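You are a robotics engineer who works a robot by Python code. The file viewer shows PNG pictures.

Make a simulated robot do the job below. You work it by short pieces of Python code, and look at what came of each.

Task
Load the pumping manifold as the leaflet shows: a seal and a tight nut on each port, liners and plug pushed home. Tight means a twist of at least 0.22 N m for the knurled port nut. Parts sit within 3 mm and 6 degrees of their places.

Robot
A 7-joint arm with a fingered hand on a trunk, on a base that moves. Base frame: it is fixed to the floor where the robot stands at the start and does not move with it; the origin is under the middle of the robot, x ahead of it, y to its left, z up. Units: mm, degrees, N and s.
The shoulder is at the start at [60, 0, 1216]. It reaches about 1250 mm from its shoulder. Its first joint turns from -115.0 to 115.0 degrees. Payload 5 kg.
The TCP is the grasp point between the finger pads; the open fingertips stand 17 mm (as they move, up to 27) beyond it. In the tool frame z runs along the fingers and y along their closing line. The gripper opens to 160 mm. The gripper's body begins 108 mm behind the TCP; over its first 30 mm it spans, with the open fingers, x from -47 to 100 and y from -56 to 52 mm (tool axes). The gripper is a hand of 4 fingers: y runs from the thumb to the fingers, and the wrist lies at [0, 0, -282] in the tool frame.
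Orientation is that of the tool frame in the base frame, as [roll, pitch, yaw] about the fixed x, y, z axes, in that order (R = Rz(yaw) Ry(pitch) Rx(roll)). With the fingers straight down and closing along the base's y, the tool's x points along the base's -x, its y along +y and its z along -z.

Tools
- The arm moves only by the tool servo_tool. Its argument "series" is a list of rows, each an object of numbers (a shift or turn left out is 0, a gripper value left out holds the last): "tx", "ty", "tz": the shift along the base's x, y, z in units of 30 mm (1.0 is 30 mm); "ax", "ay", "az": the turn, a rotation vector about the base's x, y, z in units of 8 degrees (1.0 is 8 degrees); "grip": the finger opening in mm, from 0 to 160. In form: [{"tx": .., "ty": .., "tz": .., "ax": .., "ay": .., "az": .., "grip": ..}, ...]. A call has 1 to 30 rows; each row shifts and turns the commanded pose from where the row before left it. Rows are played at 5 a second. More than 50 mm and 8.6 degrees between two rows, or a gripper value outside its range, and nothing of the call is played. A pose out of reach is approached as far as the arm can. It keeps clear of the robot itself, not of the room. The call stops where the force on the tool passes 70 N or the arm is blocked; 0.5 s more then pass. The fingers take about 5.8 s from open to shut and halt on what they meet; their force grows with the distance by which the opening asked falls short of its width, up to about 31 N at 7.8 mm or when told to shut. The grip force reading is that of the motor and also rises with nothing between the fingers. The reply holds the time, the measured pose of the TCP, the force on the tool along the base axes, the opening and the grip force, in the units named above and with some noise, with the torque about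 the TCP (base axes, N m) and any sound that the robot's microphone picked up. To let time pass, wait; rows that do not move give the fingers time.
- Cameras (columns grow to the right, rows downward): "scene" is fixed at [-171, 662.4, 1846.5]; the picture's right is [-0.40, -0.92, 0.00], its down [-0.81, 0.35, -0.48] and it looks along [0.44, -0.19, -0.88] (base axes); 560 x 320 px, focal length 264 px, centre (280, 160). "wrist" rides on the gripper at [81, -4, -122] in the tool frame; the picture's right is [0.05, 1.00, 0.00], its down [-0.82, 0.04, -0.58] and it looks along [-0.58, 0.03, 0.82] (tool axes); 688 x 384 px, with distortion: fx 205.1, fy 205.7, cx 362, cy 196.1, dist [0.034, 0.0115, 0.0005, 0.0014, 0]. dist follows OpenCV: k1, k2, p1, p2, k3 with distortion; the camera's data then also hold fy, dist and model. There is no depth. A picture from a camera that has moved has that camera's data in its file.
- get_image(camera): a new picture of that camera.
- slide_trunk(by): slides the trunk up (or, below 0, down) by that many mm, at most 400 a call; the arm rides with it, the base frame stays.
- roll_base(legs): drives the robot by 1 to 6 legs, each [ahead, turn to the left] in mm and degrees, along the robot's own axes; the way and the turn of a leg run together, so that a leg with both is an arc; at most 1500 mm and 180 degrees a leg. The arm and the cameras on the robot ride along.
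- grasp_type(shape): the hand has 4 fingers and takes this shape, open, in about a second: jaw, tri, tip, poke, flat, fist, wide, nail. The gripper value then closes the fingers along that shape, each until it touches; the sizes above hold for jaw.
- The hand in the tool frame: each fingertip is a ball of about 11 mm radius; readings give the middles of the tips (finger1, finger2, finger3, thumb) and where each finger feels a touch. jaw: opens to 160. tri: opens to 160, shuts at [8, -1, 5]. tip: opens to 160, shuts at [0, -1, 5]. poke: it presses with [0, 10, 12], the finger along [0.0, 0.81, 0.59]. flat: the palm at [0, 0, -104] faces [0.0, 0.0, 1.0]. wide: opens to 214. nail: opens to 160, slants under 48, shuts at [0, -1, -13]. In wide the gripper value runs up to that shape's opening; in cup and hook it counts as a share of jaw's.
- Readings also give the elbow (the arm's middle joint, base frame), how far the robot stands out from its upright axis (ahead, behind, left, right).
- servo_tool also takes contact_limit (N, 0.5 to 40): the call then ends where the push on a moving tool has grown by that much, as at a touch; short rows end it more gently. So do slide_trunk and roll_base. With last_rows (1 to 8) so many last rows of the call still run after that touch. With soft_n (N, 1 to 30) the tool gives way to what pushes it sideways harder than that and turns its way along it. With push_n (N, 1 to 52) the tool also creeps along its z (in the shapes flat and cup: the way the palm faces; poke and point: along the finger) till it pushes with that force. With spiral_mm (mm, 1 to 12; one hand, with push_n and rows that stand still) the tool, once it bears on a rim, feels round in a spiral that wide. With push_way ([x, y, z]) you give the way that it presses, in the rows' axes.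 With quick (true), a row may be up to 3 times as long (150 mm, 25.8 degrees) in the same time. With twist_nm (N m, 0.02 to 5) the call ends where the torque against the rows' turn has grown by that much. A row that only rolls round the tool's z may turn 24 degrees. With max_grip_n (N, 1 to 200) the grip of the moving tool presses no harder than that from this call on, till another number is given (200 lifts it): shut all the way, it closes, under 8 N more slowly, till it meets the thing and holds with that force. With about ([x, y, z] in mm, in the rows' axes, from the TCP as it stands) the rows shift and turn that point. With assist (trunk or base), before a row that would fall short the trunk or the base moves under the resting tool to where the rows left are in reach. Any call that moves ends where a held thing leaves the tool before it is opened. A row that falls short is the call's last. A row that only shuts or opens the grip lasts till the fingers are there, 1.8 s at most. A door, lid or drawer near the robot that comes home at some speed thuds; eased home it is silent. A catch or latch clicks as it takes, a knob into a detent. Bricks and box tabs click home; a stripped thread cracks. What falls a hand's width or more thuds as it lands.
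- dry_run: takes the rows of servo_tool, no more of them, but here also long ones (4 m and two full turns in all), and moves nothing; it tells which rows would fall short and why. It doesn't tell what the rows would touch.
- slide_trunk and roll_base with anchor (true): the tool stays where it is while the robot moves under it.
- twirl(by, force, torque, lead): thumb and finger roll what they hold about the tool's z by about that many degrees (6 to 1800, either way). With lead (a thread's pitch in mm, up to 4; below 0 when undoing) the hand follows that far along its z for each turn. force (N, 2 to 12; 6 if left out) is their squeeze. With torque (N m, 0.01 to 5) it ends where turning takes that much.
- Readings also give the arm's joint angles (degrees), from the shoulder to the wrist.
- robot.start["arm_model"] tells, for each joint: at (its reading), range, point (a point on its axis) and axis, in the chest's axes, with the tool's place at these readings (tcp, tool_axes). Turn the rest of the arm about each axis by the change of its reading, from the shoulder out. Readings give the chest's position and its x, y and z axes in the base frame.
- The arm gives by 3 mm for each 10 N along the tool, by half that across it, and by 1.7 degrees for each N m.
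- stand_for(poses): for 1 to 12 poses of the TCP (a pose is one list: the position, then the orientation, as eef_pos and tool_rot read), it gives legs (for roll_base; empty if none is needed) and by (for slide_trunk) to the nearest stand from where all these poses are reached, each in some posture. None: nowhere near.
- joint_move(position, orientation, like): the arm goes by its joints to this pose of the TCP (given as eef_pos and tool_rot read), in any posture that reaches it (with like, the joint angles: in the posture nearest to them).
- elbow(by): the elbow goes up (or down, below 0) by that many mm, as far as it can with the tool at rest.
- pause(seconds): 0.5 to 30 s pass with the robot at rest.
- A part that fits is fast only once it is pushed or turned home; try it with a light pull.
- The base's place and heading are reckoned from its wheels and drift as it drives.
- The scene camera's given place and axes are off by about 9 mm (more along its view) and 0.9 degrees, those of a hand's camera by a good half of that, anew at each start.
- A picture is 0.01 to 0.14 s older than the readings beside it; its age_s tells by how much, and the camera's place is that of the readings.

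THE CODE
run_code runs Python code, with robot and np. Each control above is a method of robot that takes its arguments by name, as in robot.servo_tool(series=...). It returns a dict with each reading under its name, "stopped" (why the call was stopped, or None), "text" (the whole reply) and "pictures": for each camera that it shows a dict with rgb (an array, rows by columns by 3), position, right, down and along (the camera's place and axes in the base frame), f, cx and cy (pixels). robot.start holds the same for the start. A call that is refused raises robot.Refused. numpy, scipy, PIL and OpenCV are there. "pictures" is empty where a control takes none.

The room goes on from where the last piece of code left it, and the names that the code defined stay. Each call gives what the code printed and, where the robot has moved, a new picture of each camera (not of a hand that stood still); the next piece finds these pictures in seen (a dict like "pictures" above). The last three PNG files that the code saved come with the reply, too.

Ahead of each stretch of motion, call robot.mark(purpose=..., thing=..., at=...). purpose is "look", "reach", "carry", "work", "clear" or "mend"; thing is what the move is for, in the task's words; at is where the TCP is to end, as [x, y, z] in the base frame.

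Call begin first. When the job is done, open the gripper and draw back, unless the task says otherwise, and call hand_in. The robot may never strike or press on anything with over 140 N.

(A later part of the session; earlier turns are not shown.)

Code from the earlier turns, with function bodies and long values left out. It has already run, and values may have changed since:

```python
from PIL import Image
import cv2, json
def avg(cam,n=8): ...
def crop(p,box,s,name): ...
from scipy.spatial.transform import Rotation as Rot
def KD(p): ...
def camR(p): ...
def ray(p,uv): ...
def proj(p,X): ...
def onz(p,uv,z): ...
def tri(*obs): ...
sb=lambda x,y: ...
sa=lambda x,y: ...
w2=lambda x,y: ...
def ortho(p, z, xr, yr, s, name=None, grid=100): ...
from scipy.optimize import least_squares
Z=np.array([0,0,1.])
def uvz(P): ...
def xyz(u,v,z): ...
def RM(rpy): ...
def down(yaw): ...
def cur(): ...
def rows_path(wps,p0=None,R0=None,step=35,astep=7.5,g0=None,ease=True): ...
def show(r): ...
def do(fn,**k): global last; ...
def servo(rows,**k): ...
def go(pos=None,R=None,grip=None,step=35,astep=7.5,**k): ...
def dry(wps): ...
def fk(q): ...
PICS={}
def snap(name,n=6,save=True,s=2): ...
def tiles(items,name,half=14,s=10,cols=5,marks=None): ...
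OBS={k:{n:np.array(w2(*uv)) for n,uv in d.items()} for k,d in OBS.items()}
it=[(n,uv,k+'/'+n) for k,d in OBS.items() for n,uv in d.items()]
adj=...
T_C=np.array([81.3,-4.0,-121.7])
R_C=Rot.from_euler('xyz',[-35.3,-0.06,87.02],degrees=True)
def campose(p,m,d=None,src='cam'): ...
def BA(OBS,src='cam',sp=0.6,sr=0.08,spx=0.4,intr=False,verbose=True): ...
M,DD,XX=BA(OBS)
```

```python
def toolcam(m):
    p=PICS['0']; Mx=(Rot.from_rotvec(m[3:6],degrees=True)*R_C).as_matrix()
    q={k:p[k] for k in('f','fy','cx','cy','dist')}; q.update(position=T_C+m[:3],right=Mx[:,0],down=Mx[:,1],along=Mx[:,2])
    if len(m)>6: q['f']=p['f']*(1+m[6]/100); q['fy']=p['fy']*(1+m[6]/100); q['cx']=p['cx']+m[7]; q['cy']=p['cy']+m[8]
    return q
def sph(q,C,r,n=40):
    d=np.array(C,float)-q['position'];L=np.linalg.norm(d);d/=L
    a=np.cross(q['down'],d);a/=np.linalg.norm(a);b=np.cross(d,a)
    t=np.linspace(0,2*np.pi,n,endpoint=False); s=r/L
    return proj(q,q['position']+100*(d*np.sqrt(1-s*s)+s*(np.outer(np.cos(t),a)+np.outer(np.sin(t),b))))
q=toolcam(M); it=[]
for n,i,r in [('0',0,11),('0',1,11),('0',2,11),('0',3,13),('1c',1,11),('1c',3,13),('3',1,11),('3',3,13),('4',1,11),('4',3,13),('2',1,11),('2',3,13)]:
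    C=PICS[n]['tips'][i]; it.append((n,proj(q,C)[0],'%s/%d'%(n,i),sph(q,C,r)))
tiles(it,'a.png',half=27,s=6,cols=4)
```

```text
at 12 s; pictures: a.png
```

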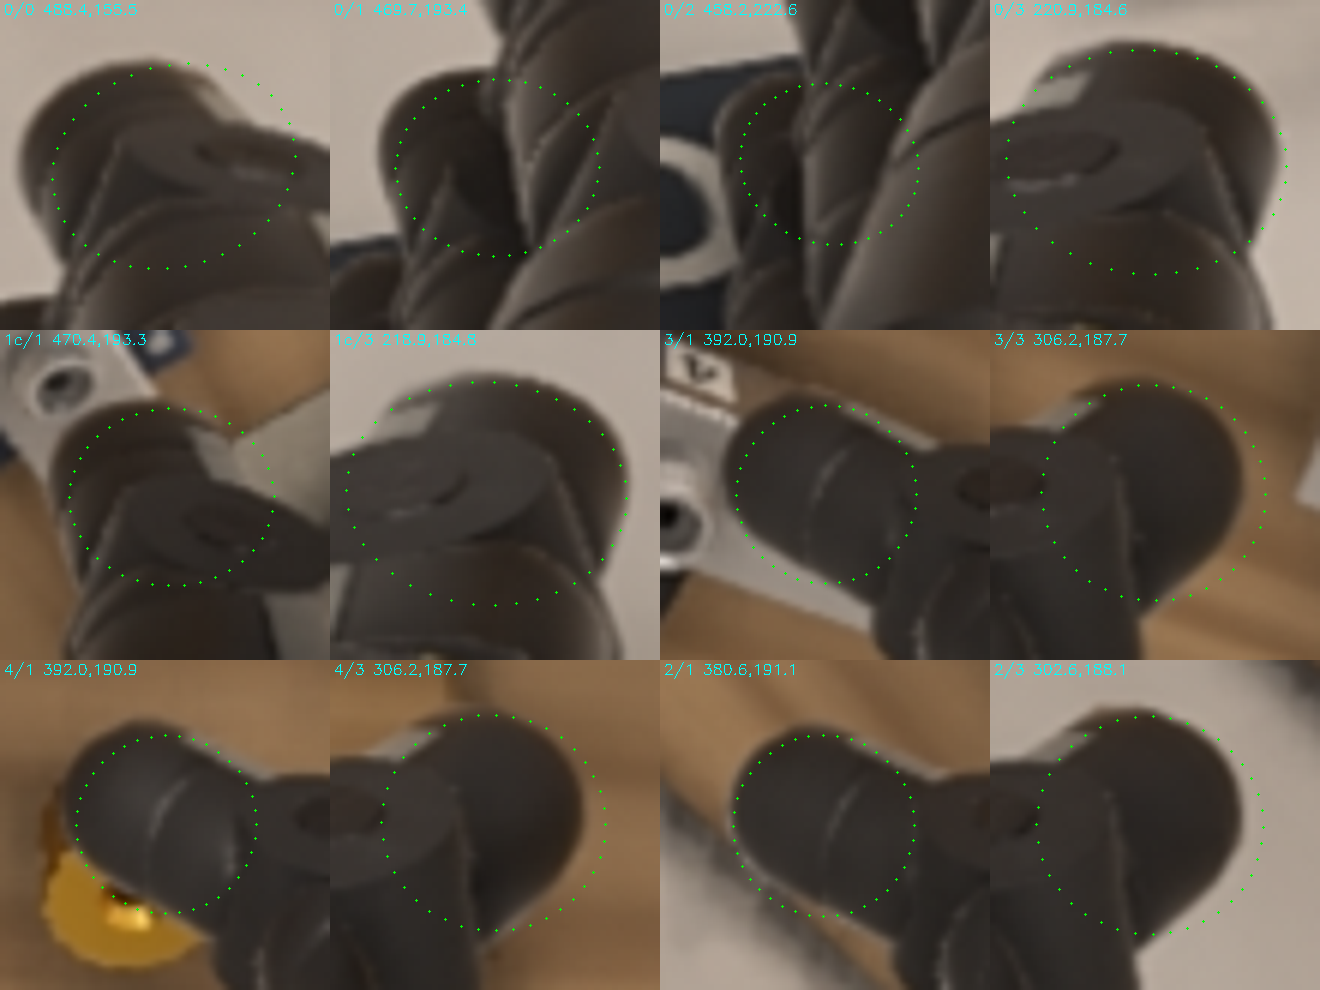

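```python
TIPOBS=[]
for n,i,o in [('0',0,(-5,-1.5)),('0',1,(-2.8,-1.5)),('0',2,(-3.5,-1.5)),('0',3,(-1.5,-1.5)),('1c',1,(-3,-1.3)),('1c',3,(.3,-1.5)),('3',1,(-2.2,-2.2)),('3',3,(-3.5,-1.5))]:
    C=PICS[n]['tips'][i]; TIPOBS.append((C.copy(),proj(q,C)[0]+o,1.2))
CONS=[]
def BA(OBS,src='cam',sp=0.5,sr=0.07,spx=0.3,isd=(.15,.6,.6),verbose=True):
    names=sorted({n for d in OBS.values() for n in d}); ks=[k for k in OBS if len(OBS[k])>1]
    nm=9
    X0=np.array([tri(*[(PICS[n],uv) for n,uv in OBS[k].items()])[0] for k in ks])
    def unpack(x): return x[:nm],x[nm:nm+6*len(names)].reshape(-1,6),x[nm+6*len(names):].reshape(-1,3)
    idx={n:[i for i,k in enumerate(ks) if n in OBS[k]] for n in names}
    uv={n:np.array([OBS[ks[i]][n] for i in idx[n]]) for n in names}
    TP=np.array([t[0] for t in TIPOBS]);TU=np.array([t[1] for t in TIPOBS]);TS=np.array([t[2] for t in TIPOBS])
    def res(x):
        m,D,X=unpack(x); r=[m[:3]/5,m[3:6]/.6,(m[6:]-[0,-.25,-.25])/np.array(isd)]
        r.append(((proj(toolcam(m),TP)-TU)/TS[:,None]).ravel())
        for j,n in enumerate(names):
            q=campose(PICS[n],m,D[j],src)
            r+= [D[j,:3]/sp,D[j,3:]/sr]
            if idx[n]: r.append(((proj(q,X[idx[n]])-uv[n])/spx).ravel())
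        Xd=dict(zip(ks,X))
        for c in CONS: r.append(np.atleast_1d(c(Xd)))
        return np.concatenate(r)
    s=least_squares(res,np.r_[np.zeros(nm+6*len(names)),X0.ravel()],loss='soft_l1',f_scale=2)
    m,D,X=unpack(s.x); sd=np.sqrt(np.diag(np.linalg.inv(s.jac.T@s.jac))); ms,Ds,Xs=unpack(sd)
    print(src,'cost',2*s.cost,'dof',len(s.fun)-len(s.x),'m',m,'sd',ms)
    if verbose:
        for j,n in enumerate(names): print(n,D[j])
        for i,k in enumerate(ks):
            print(k,X[i],uvz(X[i]),'sd',Xs[i],' '.join('%s:%.1f,%.1f'%(n,*(proj(campose(PICS[n],m,D[names.index(n)],src),X[i])[0]-o)) for n,o in OBS[k].items()))
    return m,dict(zip(names,D)),dict(zip(ks,X))
CONS.append(lambda X:np.r_[(X['p1']-2*X['p2']+X['p3'])/.05,(X['p2']-2*X['p3']+X['p4'])/.05,(X['p1'][2]-X['p4'][2])/.05,(X['mcB'][2]-X['mcF'][2])/.2,[(X[k][2]-X['scrRF'][2])/.2 for k in('scrRB','scrLF','scrLB')],[(X[k][2]-X['n2'][2])/.1 for k in('n1','n3')]])
M,DD,XX=BA(OBS)
BA(OBS,'eef',verbose=False)
def cam(n): return campose(PICS[n],M,DD.get(n))
print(np.linalg.norm(XX['p1']-XX['p4'])/3)
for n,uv in [('4',w2(147,26)),('0',w2(417,301))]:
    for z in (790,795,800): print(n,uvz(onz(cam(n),uv,z)))
for uv in [(570+175/6,170+742/6),(570+248/6,170+788/6)]: print(uvz(onz(cam('3'),uv,803)),onz(cam('3'),uv,803))
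print('n4',uvz(onz(cam('0'),w2(1318,28),824)))
a=[]
for n,k,z in [('4','sA',None),('3','sA',None),('2','p4',None),('4','n2',None)]:
    P=XX[k]; a.append(ortho(cam(n),P[2],(P[0]-25,P[0]+25),(P[1]-25,P[1]+25),10,grid=10)[:499,:499])
Image.fromarray(np.vstack([np.hstack(a[:2]),np.hstack(a[2:])])).save('a.png')
```

```text
cam cost 53.46133854815143 dof 79 m [ 1.74  8.98 -2.03 -0.32  0.24  0.16  0.03 -0.23 -0.06] sd [0.56 0.68 0.62 0.11 0.13 0.15 0.15 0.45 0.52]
0 [-0.36 -0.14 -0.25 -0.01  0.05  0.  ]
1 [ 0.41  0.53  0.17  0.   -0.09 -0.06]
2 [ 0.07 -0.24  0.04  0.02  0.01  0.04]
3 [-0.21  0.06  0.07  0.01  0.03  0.01]
4 [ 0.1  -0.15 -0.03  0.02 -0.01 -0.01]
scrRB [602.36  92.03 811.55] [605.66 -67.01 811.55] sd [0.75 0.73 1.17] 0:0.1,0.1 1:-0.0,-0.1 2:0.1,0.0
scrRF [526.2   73.44 811.55] [527.27 -65.26 811.55] sd [0.72 0.66 1.16] 1:-0.1,0.1 2:0.3,-0.0 3:-0.0,0.0 4:-0.2,-0.0
scrLF [443.06 405.94 811.54] [533.03 277.44 811.54] sd [1.12 1.47 1.17] 2:0.2,0.1 4:-0.1,0.0
scrLB [519.55 425.79 811.54] [612.04 276.81 811.54] sd [1.27 1.57 1.17] 1:-0.1,-0.2 2:0.1,0.2
p4 [557.87 107.22 869.47] [566.61 -40.82 869.47] sd [0.63 0.6  1.  ] 0:-0.3,0.2 1:0.3,0.7 2:0.1,-0.2 3:-0.1,-0.3 4:0.0,-0.1
p3 [536.31 194.58 869.47] [568.4   49.14 869.47] sd [0.66 0.69 1.  ] 1:-0.0,0.1 2:0.0,-0.1
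p2 [514.76 281.94 869.46] [570.19 139.1  869.46] sd [0.78 0.86 1.  ] 1:-0.1,-0.1 2:-0.2,-0.0
p1 [493.2  369.29 869.46] [571.98 229.06 869.46] sd [0.96 1.09 1.  ] 1:-0.0,-0.0 2:0.0,-0.1 4:0.1,0.1
mcB [595.29  61.19 845.48] [590.85 -94.97 845.48] sd [0.69 0.65 1.03] 0:0.3,-0.2 1:-0.0,-0.3 2:-0.1,0.4 3:-0.2,-0.1 4:-0.1,-0.1
mcF [546.78  49.18 845.43] [540.87 -94.01 845.43] sd [0.65 0.6  1.03] 0:-0.3,-0.1 1:0.1,0.2 2:-0.1,-0.1 3:-0.2,0.1 4:0.2,0.0
n1 [464.26  39.99 825.96] [458.79 -81.53 825.96] sd [0.7  0.73 1.19] 2:-0.0,-0.6 3:0.3,1.1
n2 [386.65 112.   825.98] [402.46   8.11 825.98] sd [0.65 0.77 1.19] 2:-0.2,0.2 3:0.2,-0.3 4:-0.1,0.0
n3 [397.48 234.87 825.98] [444.72 123.99 825.98] sd [0.82 0.97 1.19] 1:0.0,0.1 2:-0.1,-0.0 3:0.0,-0.2
sA [380.13 -20.81 810.64] [ 361.79 -118.49  810.64] sd [0.69 0.68 1.78] 3:0.0,0.0 4:-0.0,0.0
rackc [713.06 -20.82 802.3 ] [ 683.37 -204.67  802.3 ] sd [1.2  1.1  3.21] 0:0.2,-0.1 1:-0.2,-0.2 2:0.1,0.2
signB [ 736.67  188.22 1108.52] [ 760.28   -8.86 1108.52] sd [0.89 0.66 0.86] 0:-0.0,-0.1 1:0.0,0.1 2:-0.1,-0.0
eef cost 60.62706843926897 dof 79 m [ 1.87  7.65 -2.06 -0.45  0.25 -0.19  0.02 -0.88 -0.22] sd [0.57 0.69 0.62 0.11 0.13 0.15 0.15 0.49 0.51]
89.9754448215674
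4 [ 290.88 -369.2   790.  ]
4 [ 290.95 -364.36  795.  ]
4 [ 291.03 -359.53  800.  ]
0 [ 737.82 -375.81  790.  ]
0 [ 736.59 -371.6   795.  ]
0 [ 735.37 -367.39  800.  ]
[655.92 677.33 803.  ] [458.26 824.01 803.  ]
[667.51 734.58 803.  ] [454.64 882.32 803.  ]
n4 [693.27 478.01 824.  ]
at 12 s; pictures: a.png
```

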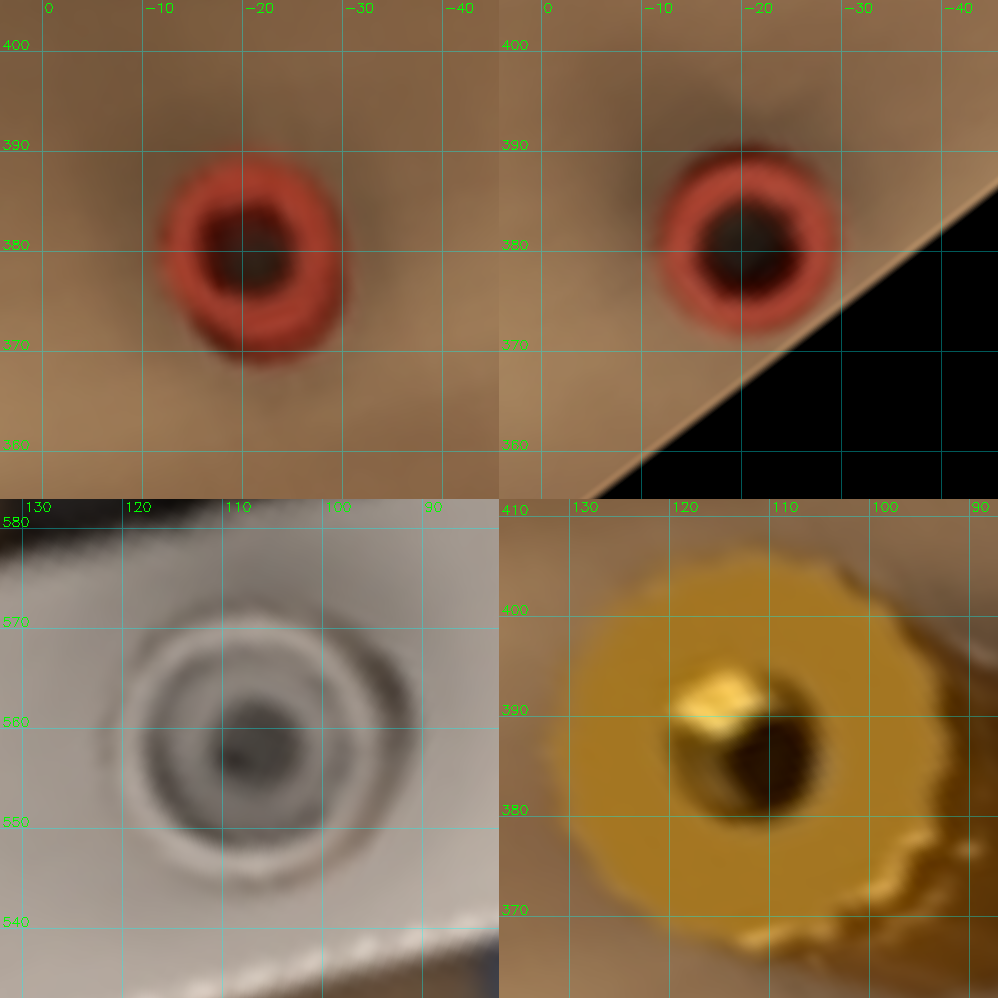

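```python
robot.mark(purpose='reach',thing='seal',at=[380,-21,812])
go([380.1,-20.8,838],down(15),grip=34,step=20); snap('5')
def circ(P,r,n=24,ax=(0,0,1)):
    ax=np.array(ax,float);ax/=np.linalg.norm(ax);a=np.cross(ax,[0,1,0.01]);a/=np.linalg.norm(a);b=np.cross(ax,a)
    t=np.linspace(0,2*np.pi,n,endpoint=False); return np.array(P)+r*(np.outer(np.cos(t),a)+np.outer(np.sin(t),b))
c=cam('5');P=XX['sA']
tiles([('5',proj(c,P)[0],'sA',proj(c,np.vstack([circ(P,9),circ(P,5),circ(P-16*Z,9)])))],'a.png',half=30,s=12,cols=1)
```

```text
t: 13.5 | eef_pos: [378.0, -18.8, 837.9] | tool_rot: [-179.9, 0.2, -165.2] | force: [0.4, 0.4, 0.6] | ft_torque: [-0.04, -0.04, -0.03] | finger_gap: 34.6 | grasp_force: 0.1 | shape: tip | fingertips: [[29.8, 122.3, -13.6], [-0.3, 26.2, 6.6], [-30.0, 123.8, -13.5], [0.5, -29.9, 3.8]] | joint angles: [-4.0, 64.2, -6.4, 140.4, -13.5, -25.3, -91.3] | joints allow a turn about the tool's z of: [350.0, -160.0]
at 14 s; pictures: scene, wrist, w_5.png, a.png
```

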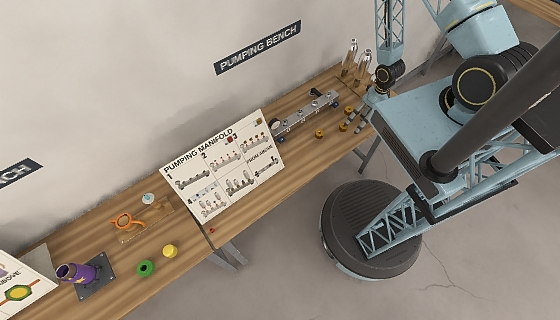

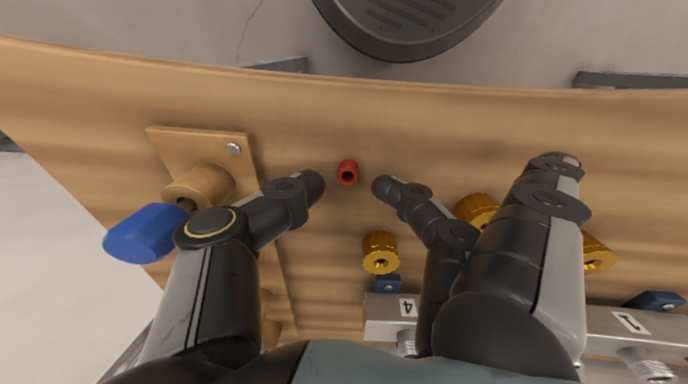

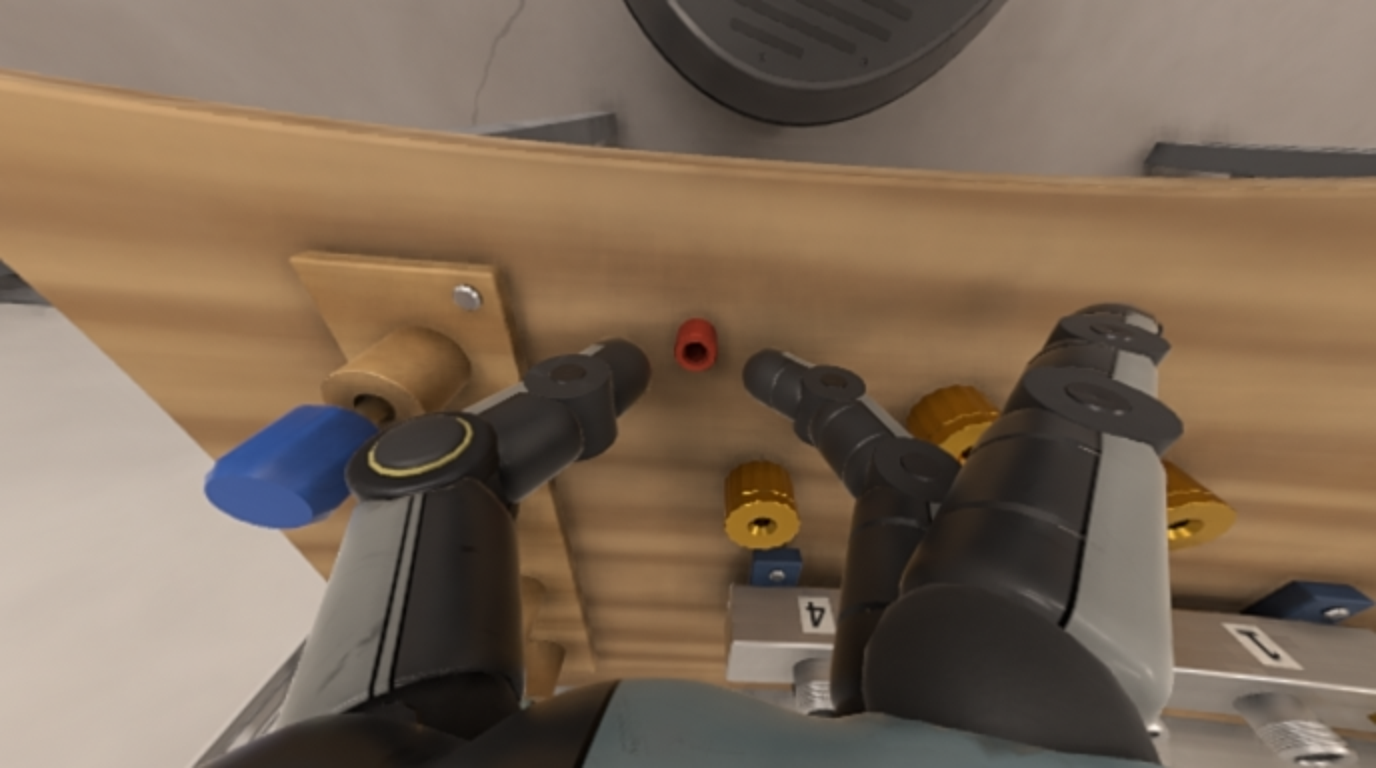

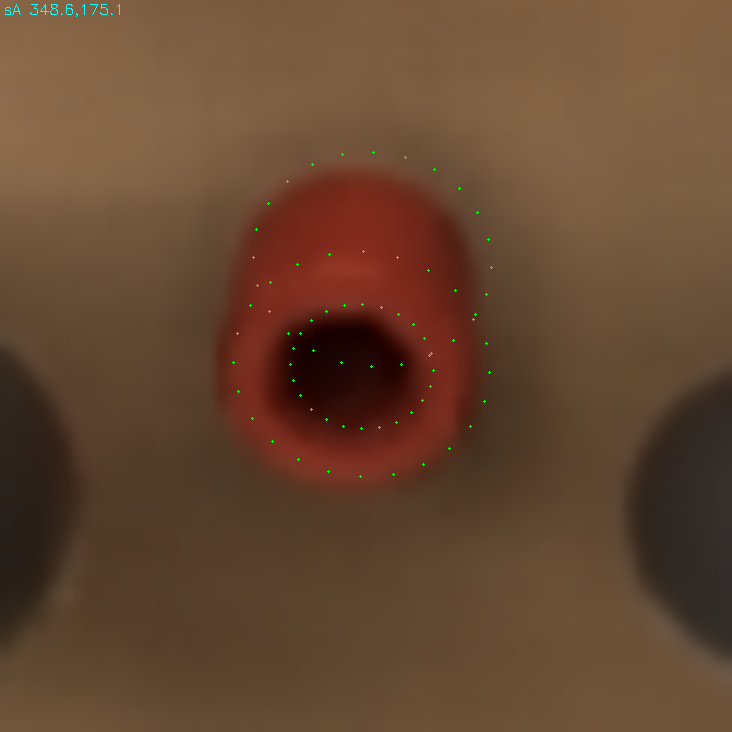

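```python
print(seen['wrist']['position'],PICS['5']['position'])
def tcp_of(c):
    Rt=Rot.from_matrix(camR(c))*(Rot.from_rotvec(M[3:6],degrees=True)*R_C).inv()
    return c['position']-Rt.apply(T_C+M[:3]),Rt
OBS['sA']['5']=np.array([347.2,176.4])
c=cam('5'); T,Rt=tcp_of(c); P=onz(c,OBS['sA']['5'],810.6); print(T,P,P-T)
def rel(d,n=1,grip=None,rv=(0,0,0)):
    r=dict(tx=d[0]/n/30,ty=d[1]/n/30,tz=d[2]/n/30,ax=rv[0]/n/8,ay=rv[1]/n/8,az=rv[2]/n/8); r={k:float(v) for k,v in r.items()}
    if grip is not None: r['grip']=float(grip)
    return [dict(r) for i in range(n)]
d=P-T
servo(rel((d[0],d[1],-8),1)+rel((0,0,-13),2)+rel((0,0,-8),10),contact_limit=2.5)
snap('6')
```

```text
[299.3 -45.  960.3] [299.3 -45.  960.3]
[377.31 -20.3  838.89] [381.75 -21.63 810.6 ] [  4.44  -1.33 -28.29]
t: 15.1 | eef_pos: [383.2, -20.4, 824.1] | tool_rot: [180.0, 0.2, -165.2] | force: [0.2, 0.6, 0.3] | ft_torque: [0.03, 0.03, -0.04] | finger_gap: 34.6 | grasp_force: 0.2 | shape: tip | fingertips: [[30.3, 125.7, -15.3], [-0.3, 26.2, 6.6], [-30.1, 126.0, -16.8], [0.5, -29.9, 3.8]] | touch: [-, -, [-28.6, 124.7, -5.4], -] | joint angles: [-3.7, 66.0, -6.3, 138.5, -13.9, -25.3, -91.1] | joints allow a turn about the tool's z of: [340.0, -150.0] | stopped in row 4: the force on the tool changed by as much as was asked; the commanded pose now lies on the row's line, as far along as the tool got
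STOPPED: stopped in row 4: the force on the tool changed by as much as was asked; the commanded pose now lies on the row's line, as far along as the tool got
at 15 s; pictures: scene, wrist, w_6.png
```

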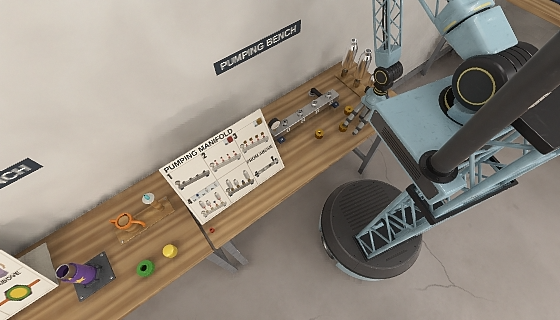

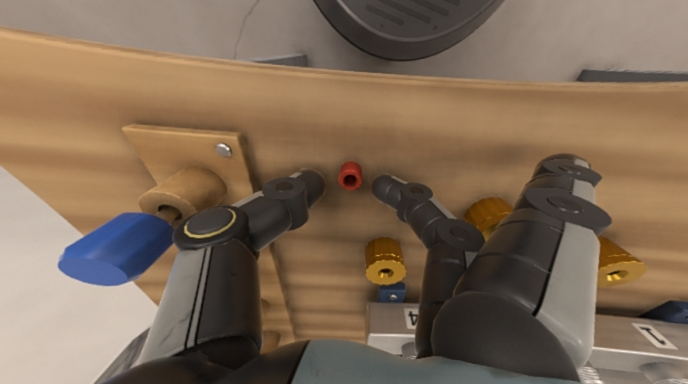

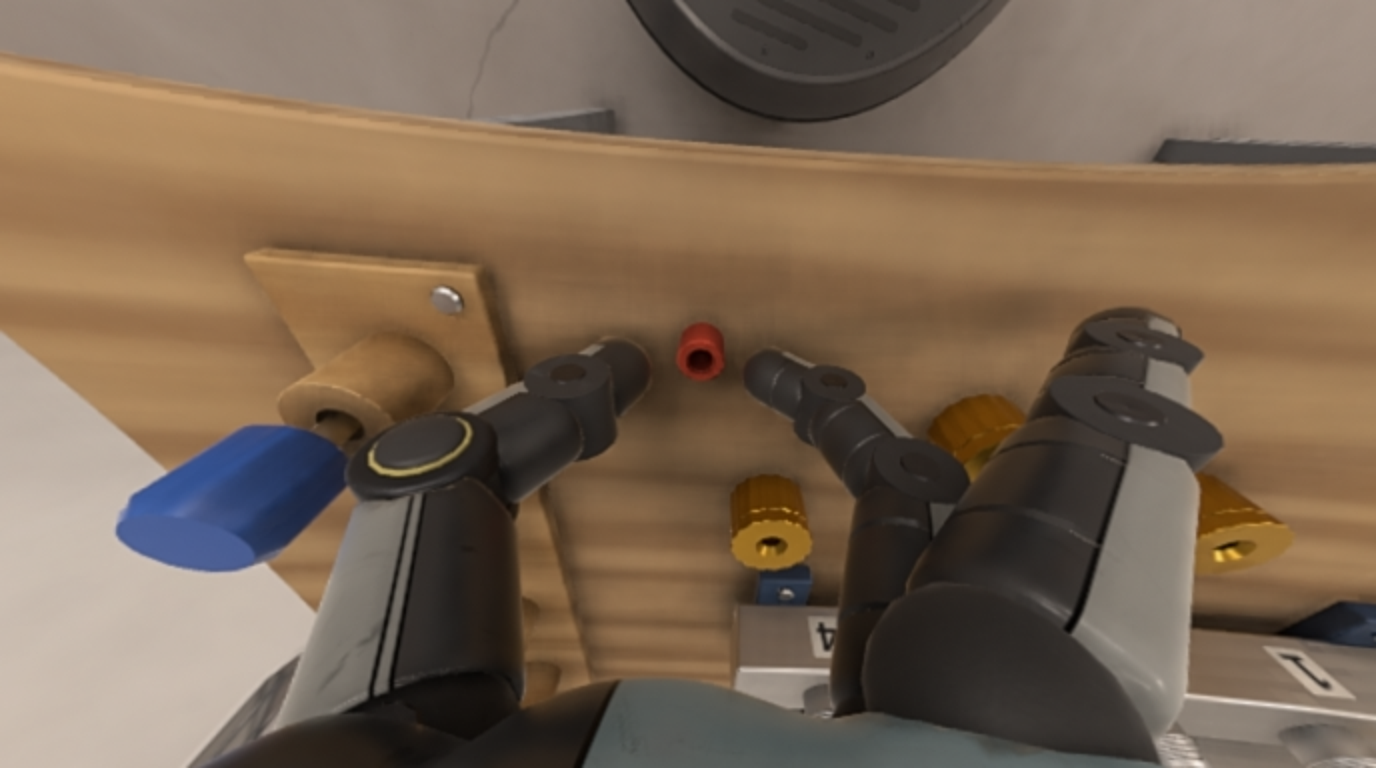

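```python
new={'sA':{'6':(700,359)},'n1':{'5':(762,525),'6':(771,545)},'n3':{'6':(1233,549)},'scrRF':{'5':(777,577),'6':(786,595)},'mcB':{'5':(727,680)},'mcF':{'5':(731,641),'6':(739,668)},
'rscr':{'4':(558,206),'5':(465,298),'6':(445,301)},'rc1':{'4':(436,175),'5':(290,259),'6':(244,257)},'rc2':{'4':(579,186),'5':(495,273),'6':(480,274)}}
it=[]
for k,d in new.items():
    for n,uv in d.items():
        OBS.setdefault(k,{})[n]=np.array(w2(*uv))+.3; it.append((n,OBS[k][n],k+'/'+n))
tiles(it,'a.png',half=13,s=8,cols=6)
```

```text
at 15 s; pictures: a.png
```

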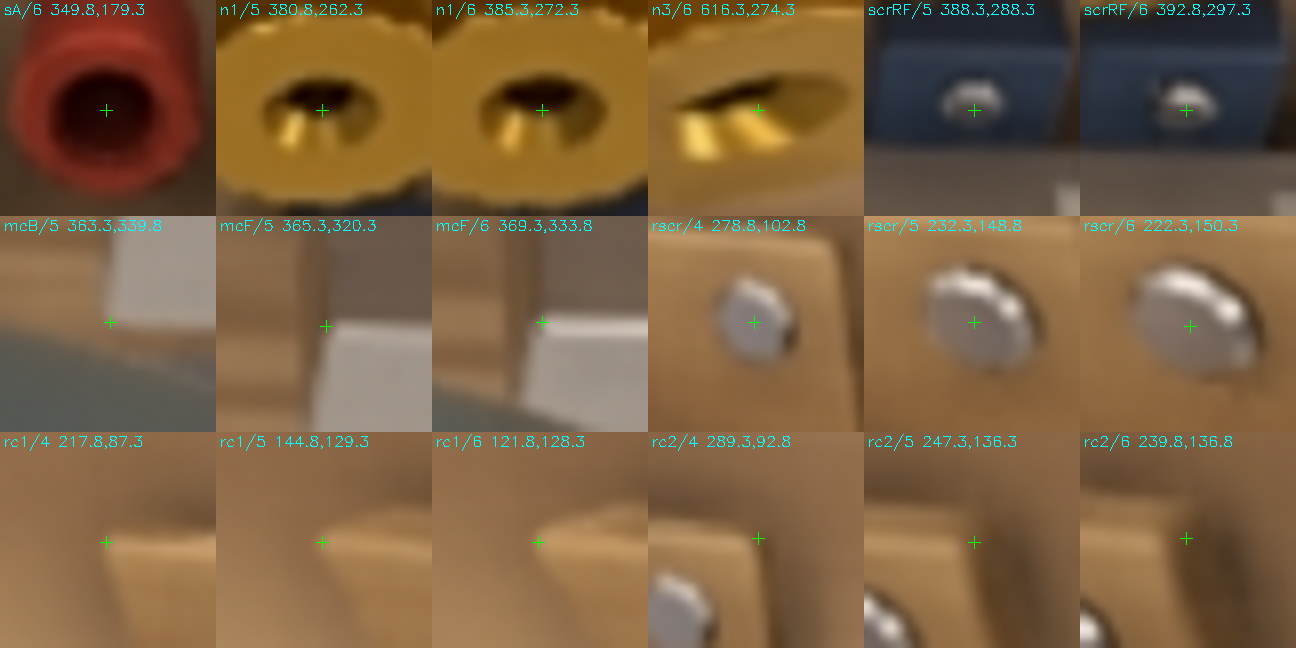

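```python
def applyadj(adj):
    for k,d in adj.items():
        for n,a in d.items():
            if a is None: OBS[k].pop(n)
            else: OBS[k][n]=OBS[k][n]+a
applyadj({'sA':{'6':(.1,.5)},'n1':{'2':None,'5':(0,.5),'6':(.1,.3)},'n3':{'6':(.5,.7)},'scrRF':{'5':(-.2,.1),'6':(0,.4)},'mcB':{'5':(-.6,0)},'mcF':{'5':(.3,-.2),'6':(-.8,-.3)},'rscr':{'4':(-.3,.5),'5':(.2,.6),'6':(.1,.8)},'rc1':{'4':(-.2,-.3),'5':(-.2,-.5),'6':(-.1,-.4)},'rc2':{'4':(-.8,-.3),'5':(-1.3,-.1),'6':(-2.5,-.3)}})
M,DD,XX=BA(OBS,sp=.8,sr=.08)
BA(OBS,'eef',sp=.8,sr=.12,verbose=False);
for n in '3456': print(n,tcp_of(cam(n))[0],tcp_of(campose(PICS[n],M))[0],PICS[n]['eef'],fk(PICS[n]['q'])[0][-1]+PICS[n]['chest'])
```

```text
cam cost 61.41830563094322 dof 106 m [ 1.6   8.98 -2.17 -0.31  0.28  0.07  0.04 -0.17  0.04] sd [0.56 0.68 0.63 0.1  0.12 0.15 0.15 0.45 0.52]
0 [-0.41 -0.18 -0.48 -0.    0.03  0.01]
1 [ 0.61  0.79  0.21 -0.01 -0.06 -0.07]
2 [ 0.13 -0.27  0.01  0.04  0.01  0.04]
3 [-0.52 -0.46  0.49 -0.01  0.02 -0.02]
4 [ 0.73 -0.54 -0.49  0.05  0.    0.01]
5 [ 0.41  0.17 -0.17 -0.    0.   -0.  ]
6 [-1.03  0.55  0.42 -0.05 -0.01  0.02]
scrRB [602.31  91.9  811.53] [605.57 -67.12 811.53] sd [0.79 0.78 0.97] 0:0.1,0.1 1:-0.0,-0.1 2:0.1,0.0
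scrRF [525.97  73.32 811.53] [527.03 -65.31 811.53] sd [0.73 0.66 0.95] 1:0.0,0.2 2:0.4,-0.0 3:0.2,0.3 4:-0.1,0.0 5:-0.1,-0.1 6:-0.3,0.0
scrLF [442.59 405.2  811.51] [532.38 276.84 811.51] sd [1.17 1.43 0.97] 2:0.2,0.0 4:-0.1,0.1
scrLB [519.04 425.25 811.52] [611.42 276.42 811.52] sd [1.33 1.58 0.98] 1:-0.1,-0.2 2:0.1,0.2
p4 [557.8  107.06 869.09] [566.51 -40.96 869.09] sd [0.67 0.64 0.94] 0:-0.2,0.2 1:0.3,0.6 2:0.1,-0.2 3:-0.0,-0.2 4:0.0,-0.1
p3 [536.14 194.41 869.09] [568.19  49.02 869.09] sd [0.7  0.73 0.94] 1:-0.0,0.0 2:-0.0,-0.1
p2 [514.48 281.76 869.09] [569.87 139.   869.09] sd [0.83 0.91 0.94] 1:-0.1,-0.1 2:-0.2,-0.1
p1 [492.81 369.1  869.09] [571.55 228.97 869.09] sd [1.02 1.14 0.94] 1:-0.0,-0.0 2:-0.1,-0.1 4:0.2,0.1
mcB [595.42  61.   844.85] [590.92 -95.18 844.85] sd [0.74 0.7  0.91] 0:0.3,-0.1 1:-0.1,-0.3 2:-0.2,0.4 3:-0.1,0.0 4:-0.2,-0.2 5:0.1,-0.4
mcF [546.78  48.79 844.63] [540.78 -94.39 844.63] sd [0.68 0.62 0.89] 0:-0.3,-0.1 1:0.0,0.1 2:-0.2,-0.3 3:-0.1,0.1 4:0.0,-0.3 5:-0.1,0.6 6:0.5,0.1
n1 [462.73  38.02 826.1 ] [456.81 -83.04 826.1 ] sd [0.77 0.63 0.94] 3:0.1,-0.2 5:-0.2,0.1 6:0.1,0.1
n2 [386.52 111.4  826.12] [402.18   7.57 826.12] sd [0.66 0.71 0.95] 2:-0.1,-0.0 3:0.0,0.0 4:0.0,-0.1
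n3 [397.1  234.46 826.13] [444.25 123.7  826.13] sd [0.78 0.89 0.95] 1:0.1,0.1 2:-0.0,-0.0 3:0.0,0.1 6:-0.1,-0.1
sA [379.99 -21.65 813.67] [ 361.44 -119.26  813.67] sd [0.7  0.62 1.19] 3:-0.0,-0.1 4:-0.3,0.2 5:0.2,-0.3 6:0.1,0.1
rackc [713.22 -20.86 801.98] [ 683.52 -204.74  801.98] sd [1.28 1.15 3.21] 0:0.1,-0.1 1:-0.1,-0.2 2:0.1,0.2
signB [ 736.43  188.37 1108.55] [ 760.09   -8.65 1108.55] sd [1.06 0.81 0.97] 0:0.0,-0.1 1:0.0,0.1 2:-0.1,-0.0
rscr [ 385.74 -111.21  811.2 ] [ 343.81 -207.26  811.2 ] sd [1.03 0.93 1.65] 4:-0.0,-0.0 5:0.0,0.1 6:-0.0,-0.1
rc1 [ 390.47 -169.3   807.99] [ 333.34 -264.59  807.99] sd [1.07 1.26 1.56] 4:-0.0,-0.1 5:0.0,0.0 6:0.0,0.0
rc2 [ 373.5  -103.04  807.8 ] [ 334.1 -196.2  807.8] sd [1.01 0.95 1.85] 4:0.2,0.3 5:-0.1,0.0 6:-0.1,-0.2
eef cost 59.32016162027108 dof 106 m [ 1.72  8.04 -2.04 -0.45  0.25 -0.08  0.04 -0.68 -0.12] sd [0.57 0.73 0.64 0.12 0.13 0.17 0.15 0.48 0.52]
3 [ 485.85   31.69 1010.38] [ 486.41   32.19 1009.93] [ 485.5   31.6 1011.1] [ 484.41   32.56 1011.4 ]
4 [399.07 -28.03 918.05] [398.35 -27.61 918.52] [398.8 -28.4 918.9] [397.09 -28.1  917.7 ]
5 [377.71 -20.13 838.71] [377.31 -20.3  838.89] [378.  -18.8 837.9] [377.35 -19.38 838.03]
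6 [383.85 -21.37 823.4 ] [384.86 -21.85 822.98] [383.2 -20.4 824.1] [383.8  -20.31 823.  ]
at 15 s; pictures: none, as the robot has not moved
```

```python
servo(rel((-1,0,3),1)+rel((-2.6,-.4,0),2,rv=(0,0,16))+rel((0,0,-6),1,rv=(0,0,4))+rel((0,0,-8),10),contact_limit=2.5)
snap('7')
```

```text
t: 17.0 | eef_pos: [381.6, -21.5, 818.9] | tool_rot: [-179.8, -0.2, -145.2] | force: [-0.3, -0.1, -0.9] | ft_torque: [-0.04, -0.03, -0.02] | finger_gap: 35.0 | grasp_force: 0.0 | shape: tip | fingertips: [[30.3, 125.7, -15.3], [-0.3, 26.2, 6.6], [-30.4, 123.6, -13.8], [-0.6, -29.5, 3.5]] | joint angles: [-9.1, 67.4, -10.6, 138.3, -21.7, -27.0, -100.4] | joints allow a turn about the tool's z of: [350.0, -130.0] | stopped in row 7: the force on the tool changed by as much as was asked; the commanded pose now lies on the row's line, as far along as the tool got
STOPPED: stopped in row 7: the force on the tool changed by as much as was asked; the commanded pose now lies on the row's line, as far along as the tool got
at 17 s; pictures: scene, wrist, w_7.png
```

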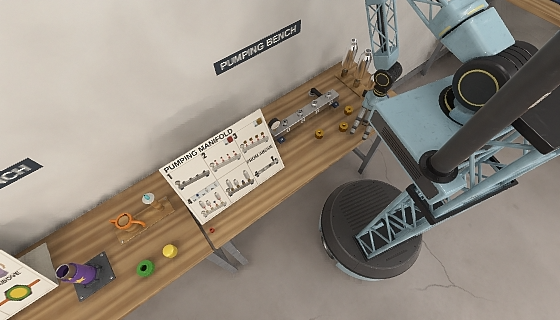

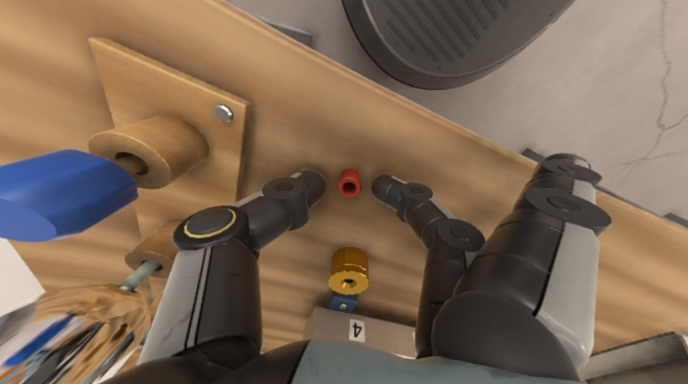

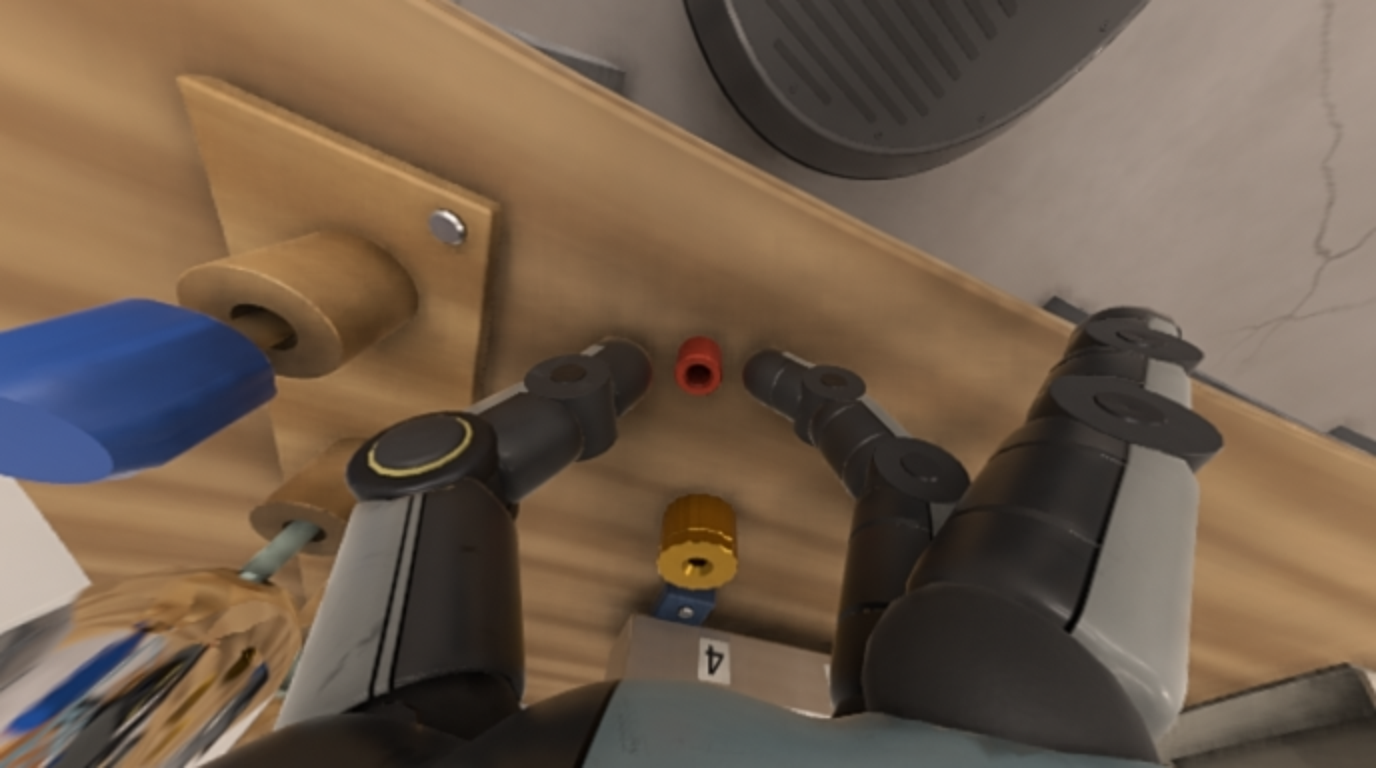

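```python
def addobs(n,d,name='a.png',half=13,s=8):
    it=[]
    for k,uv in d.items():
        OBS.setdefault(k,{})[n]=np.array(w2(*uv))+.3; it.append((n,OBS[k][n],k+'/'+n))
    if name: tiles(it,name,half=half,s=s,cols=6)
addobs('7',{'sA':(698,374),'n1':(698,567),'scrRF':(685,613),'rscr':(446,229),'rc1':(176,76),'rc2':(493,210)})
M,DD,XX=BA(OBS,sp=.8,sr=.08,verbose=False)
c=cam('7');P=XX['sA'];T,Rt=tcp_of(c);print(P,T,Rt.inv().apply(P-T),DD['7'],XX['n1'],XX['p4'])
tiles([(n,proj(cam(n),P)[0],'sA',proj(cam(n),np.vstack([circ(P,9),circ(P,5),circ(P-14*Z,9)]))) for n in '567'],'b.png',half=20,s=11,cols=3)
```

```text
cam cost 72.94773134099455 dof 118 m [ 1.71  8.99 -2.05 -0.32  0.26  0.05  0.02 -0.08 -0.07] sd [0.54 0.67 0.62 0.1  0.12 0.15 0.14 0.45 0.5 ]
[380.28 -21.72 813.57] [380.63 -21.66 818.9 ] [0.31 0.15 5.33] [-0.28  0.04 -0.52  0.06  0.01 -0.01] [462.95  38.1  826.4 ] [557.89 107.05 869.36]
at 17 s; pictures: a.png, b.png
```

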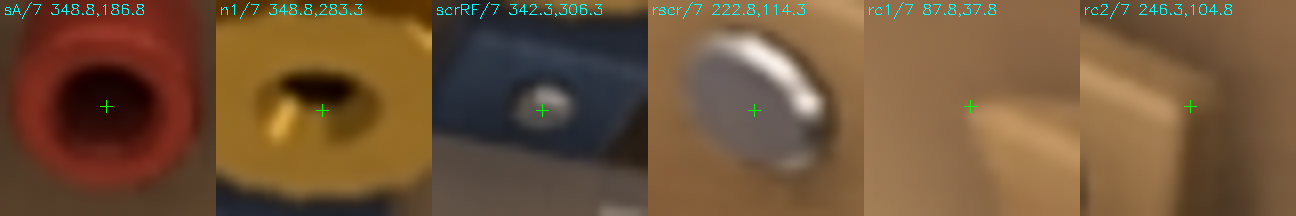

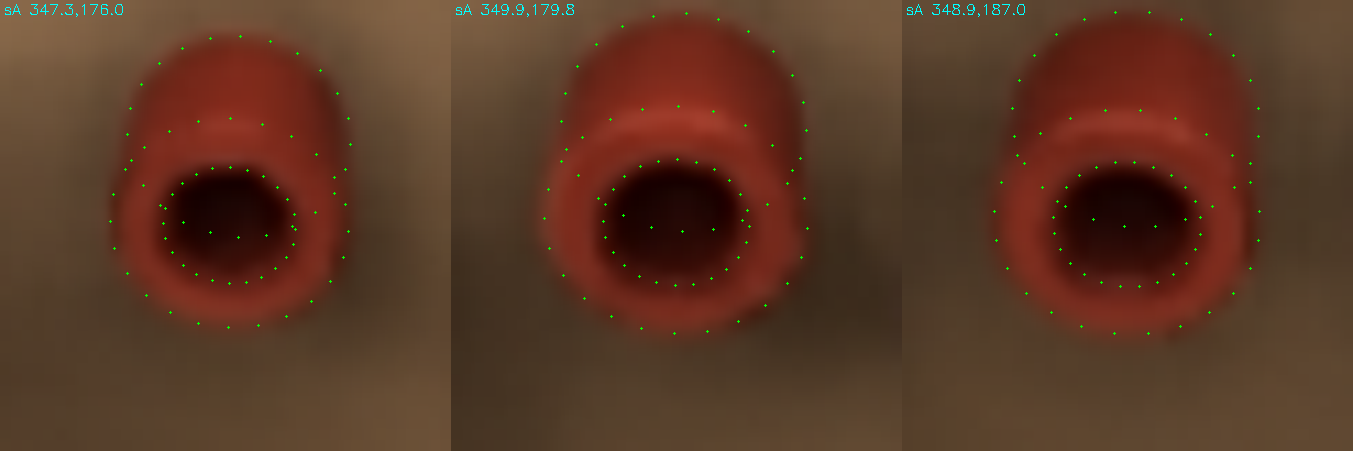

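```python
servo(rel((0,0,0),3)+rel((0,0,0),3,grip=0),push_n=2,max_grip_n=6)
snap('8',save=False)
tiles([('7',(349,185),'7',[]),('8',(349,185),'8',[])],'a.png',half=50,s=6,cols=2)
```

```text
t: 19.9 | eef_pos: [381.7, -21.7, 818.0] | tool_rot: [-179.8, -0.2, -145.2] | force: [0.0, -1.0, 2.7] | mean force: [0.36, -0.36, 1.83] | ft_torque: [-0.08, -0.04, 0.0] | finger_gap: 14.0 | grasp_force: 5.8 | shape: tip | fingertips: [[30.7, 108.6, -1.8], [-0.4, 16.2, 6.1], [-30.5, 104.9, 0.0], [-0.2, -19.7, 3.5]] | touch: [-, [-1.5, 7.4, 6.3], -, [0.0, -13.8, 8.8]] | joint angles: [-9.0, 67.5, -10.7, 138.3, -21.8, -27.0, -100.4] | joints allow a turn about the tool's z of: [350.0, -130.0]
at 20 s; pictures: scene, wrist, a.png
```

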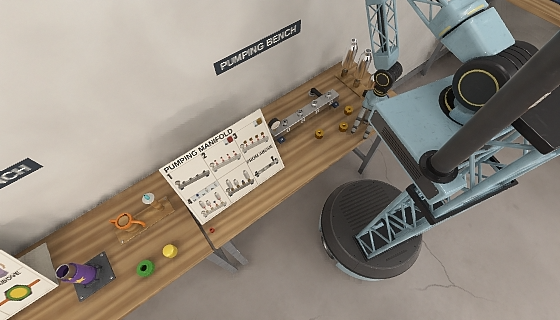

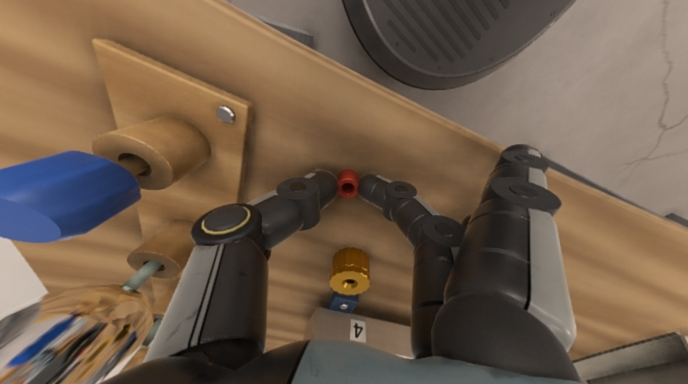

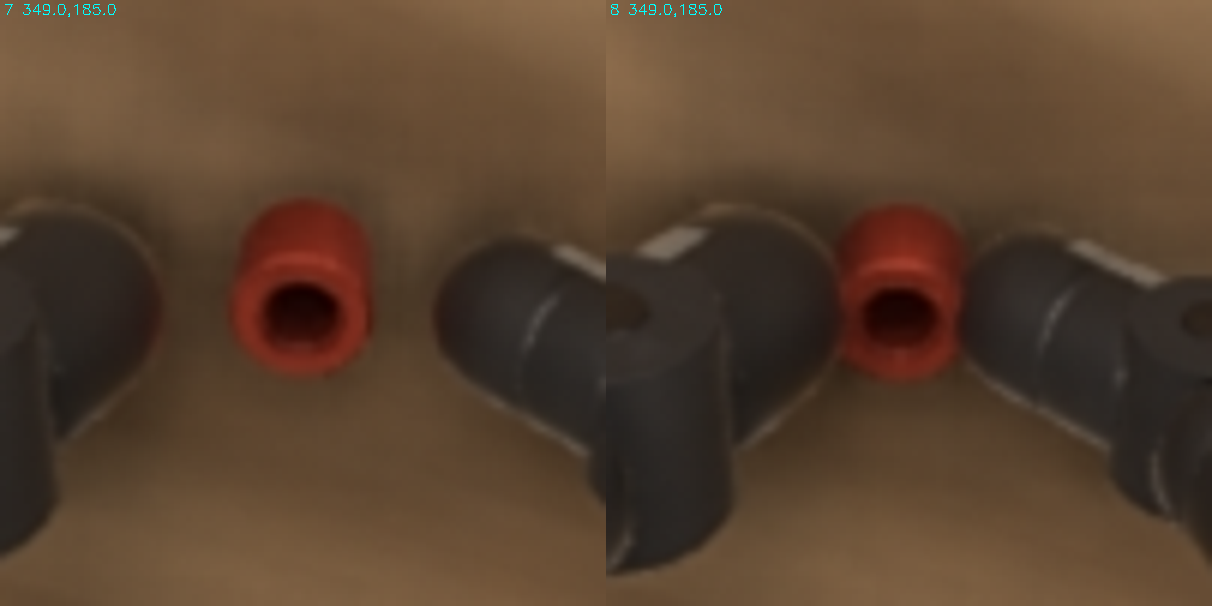

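```python
robot.mark(purpose='carry',thing='seal to port 4',at=[558,107,884])
def est():
    # mean of the independent readings of the TCP
    p=robot.get_image(camera='wrist')['pictures']['wrist']
    T1,R1=tcp_of(campose(p,M)); T2,R2=cur()
    return (T1+T2)/2,Rot.concatenate([R1,R2]).mean()
def path(wps,step=35,astep=7.5):
    p0,R0=est(); rows=[]
    for w in wps:
        st=w[3] if len(w)>3 else step
        rows+=rows_path([w[:3]],p0,R0,step=st,astep=astep)
        if w[0] is not None: p0=np.array(w[0],float)
        if w[1] is not None: R0=w[1]
    return rows
T,_=est()
servo(path([(T+16*Z,None,None,8),(T+[10,7,45],None,None),((470,43,900),None,None),((545,98,912),down(35),None),((557.9,107,908),down(35),None)]))
snap('9')
```

```text
t: 22.4 | eef_pos: [554.5, 108.8, 907.9] | tool_rot: [179.6, 0.4, -144.6] | force: [0.4, 0.3, -0.7] | ft_torque: [0.0, -0.01, 0.05] | finger_gap: 13.9 | grasp_force: 5.7 | shape: tip | fingertips: [[29.9, 106.0, 0.3], [-0.4, 16.2, 6.1], [-29.9, 95.0, 4.7], [-0.2, -19.7, 3.5]] | touch: [-, [-0.3, 7.8, 5.7], -, [0.8, -8.9, 3.8]] | joint angles: [-9.3, 52.7, 3.1, 122.4, -23.1, 5.2, -91.3] | joints allow a turn about the tool's z of: [360.0, -130.0]
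at 22 s; pictures: scene, wrist, w_9.png
```

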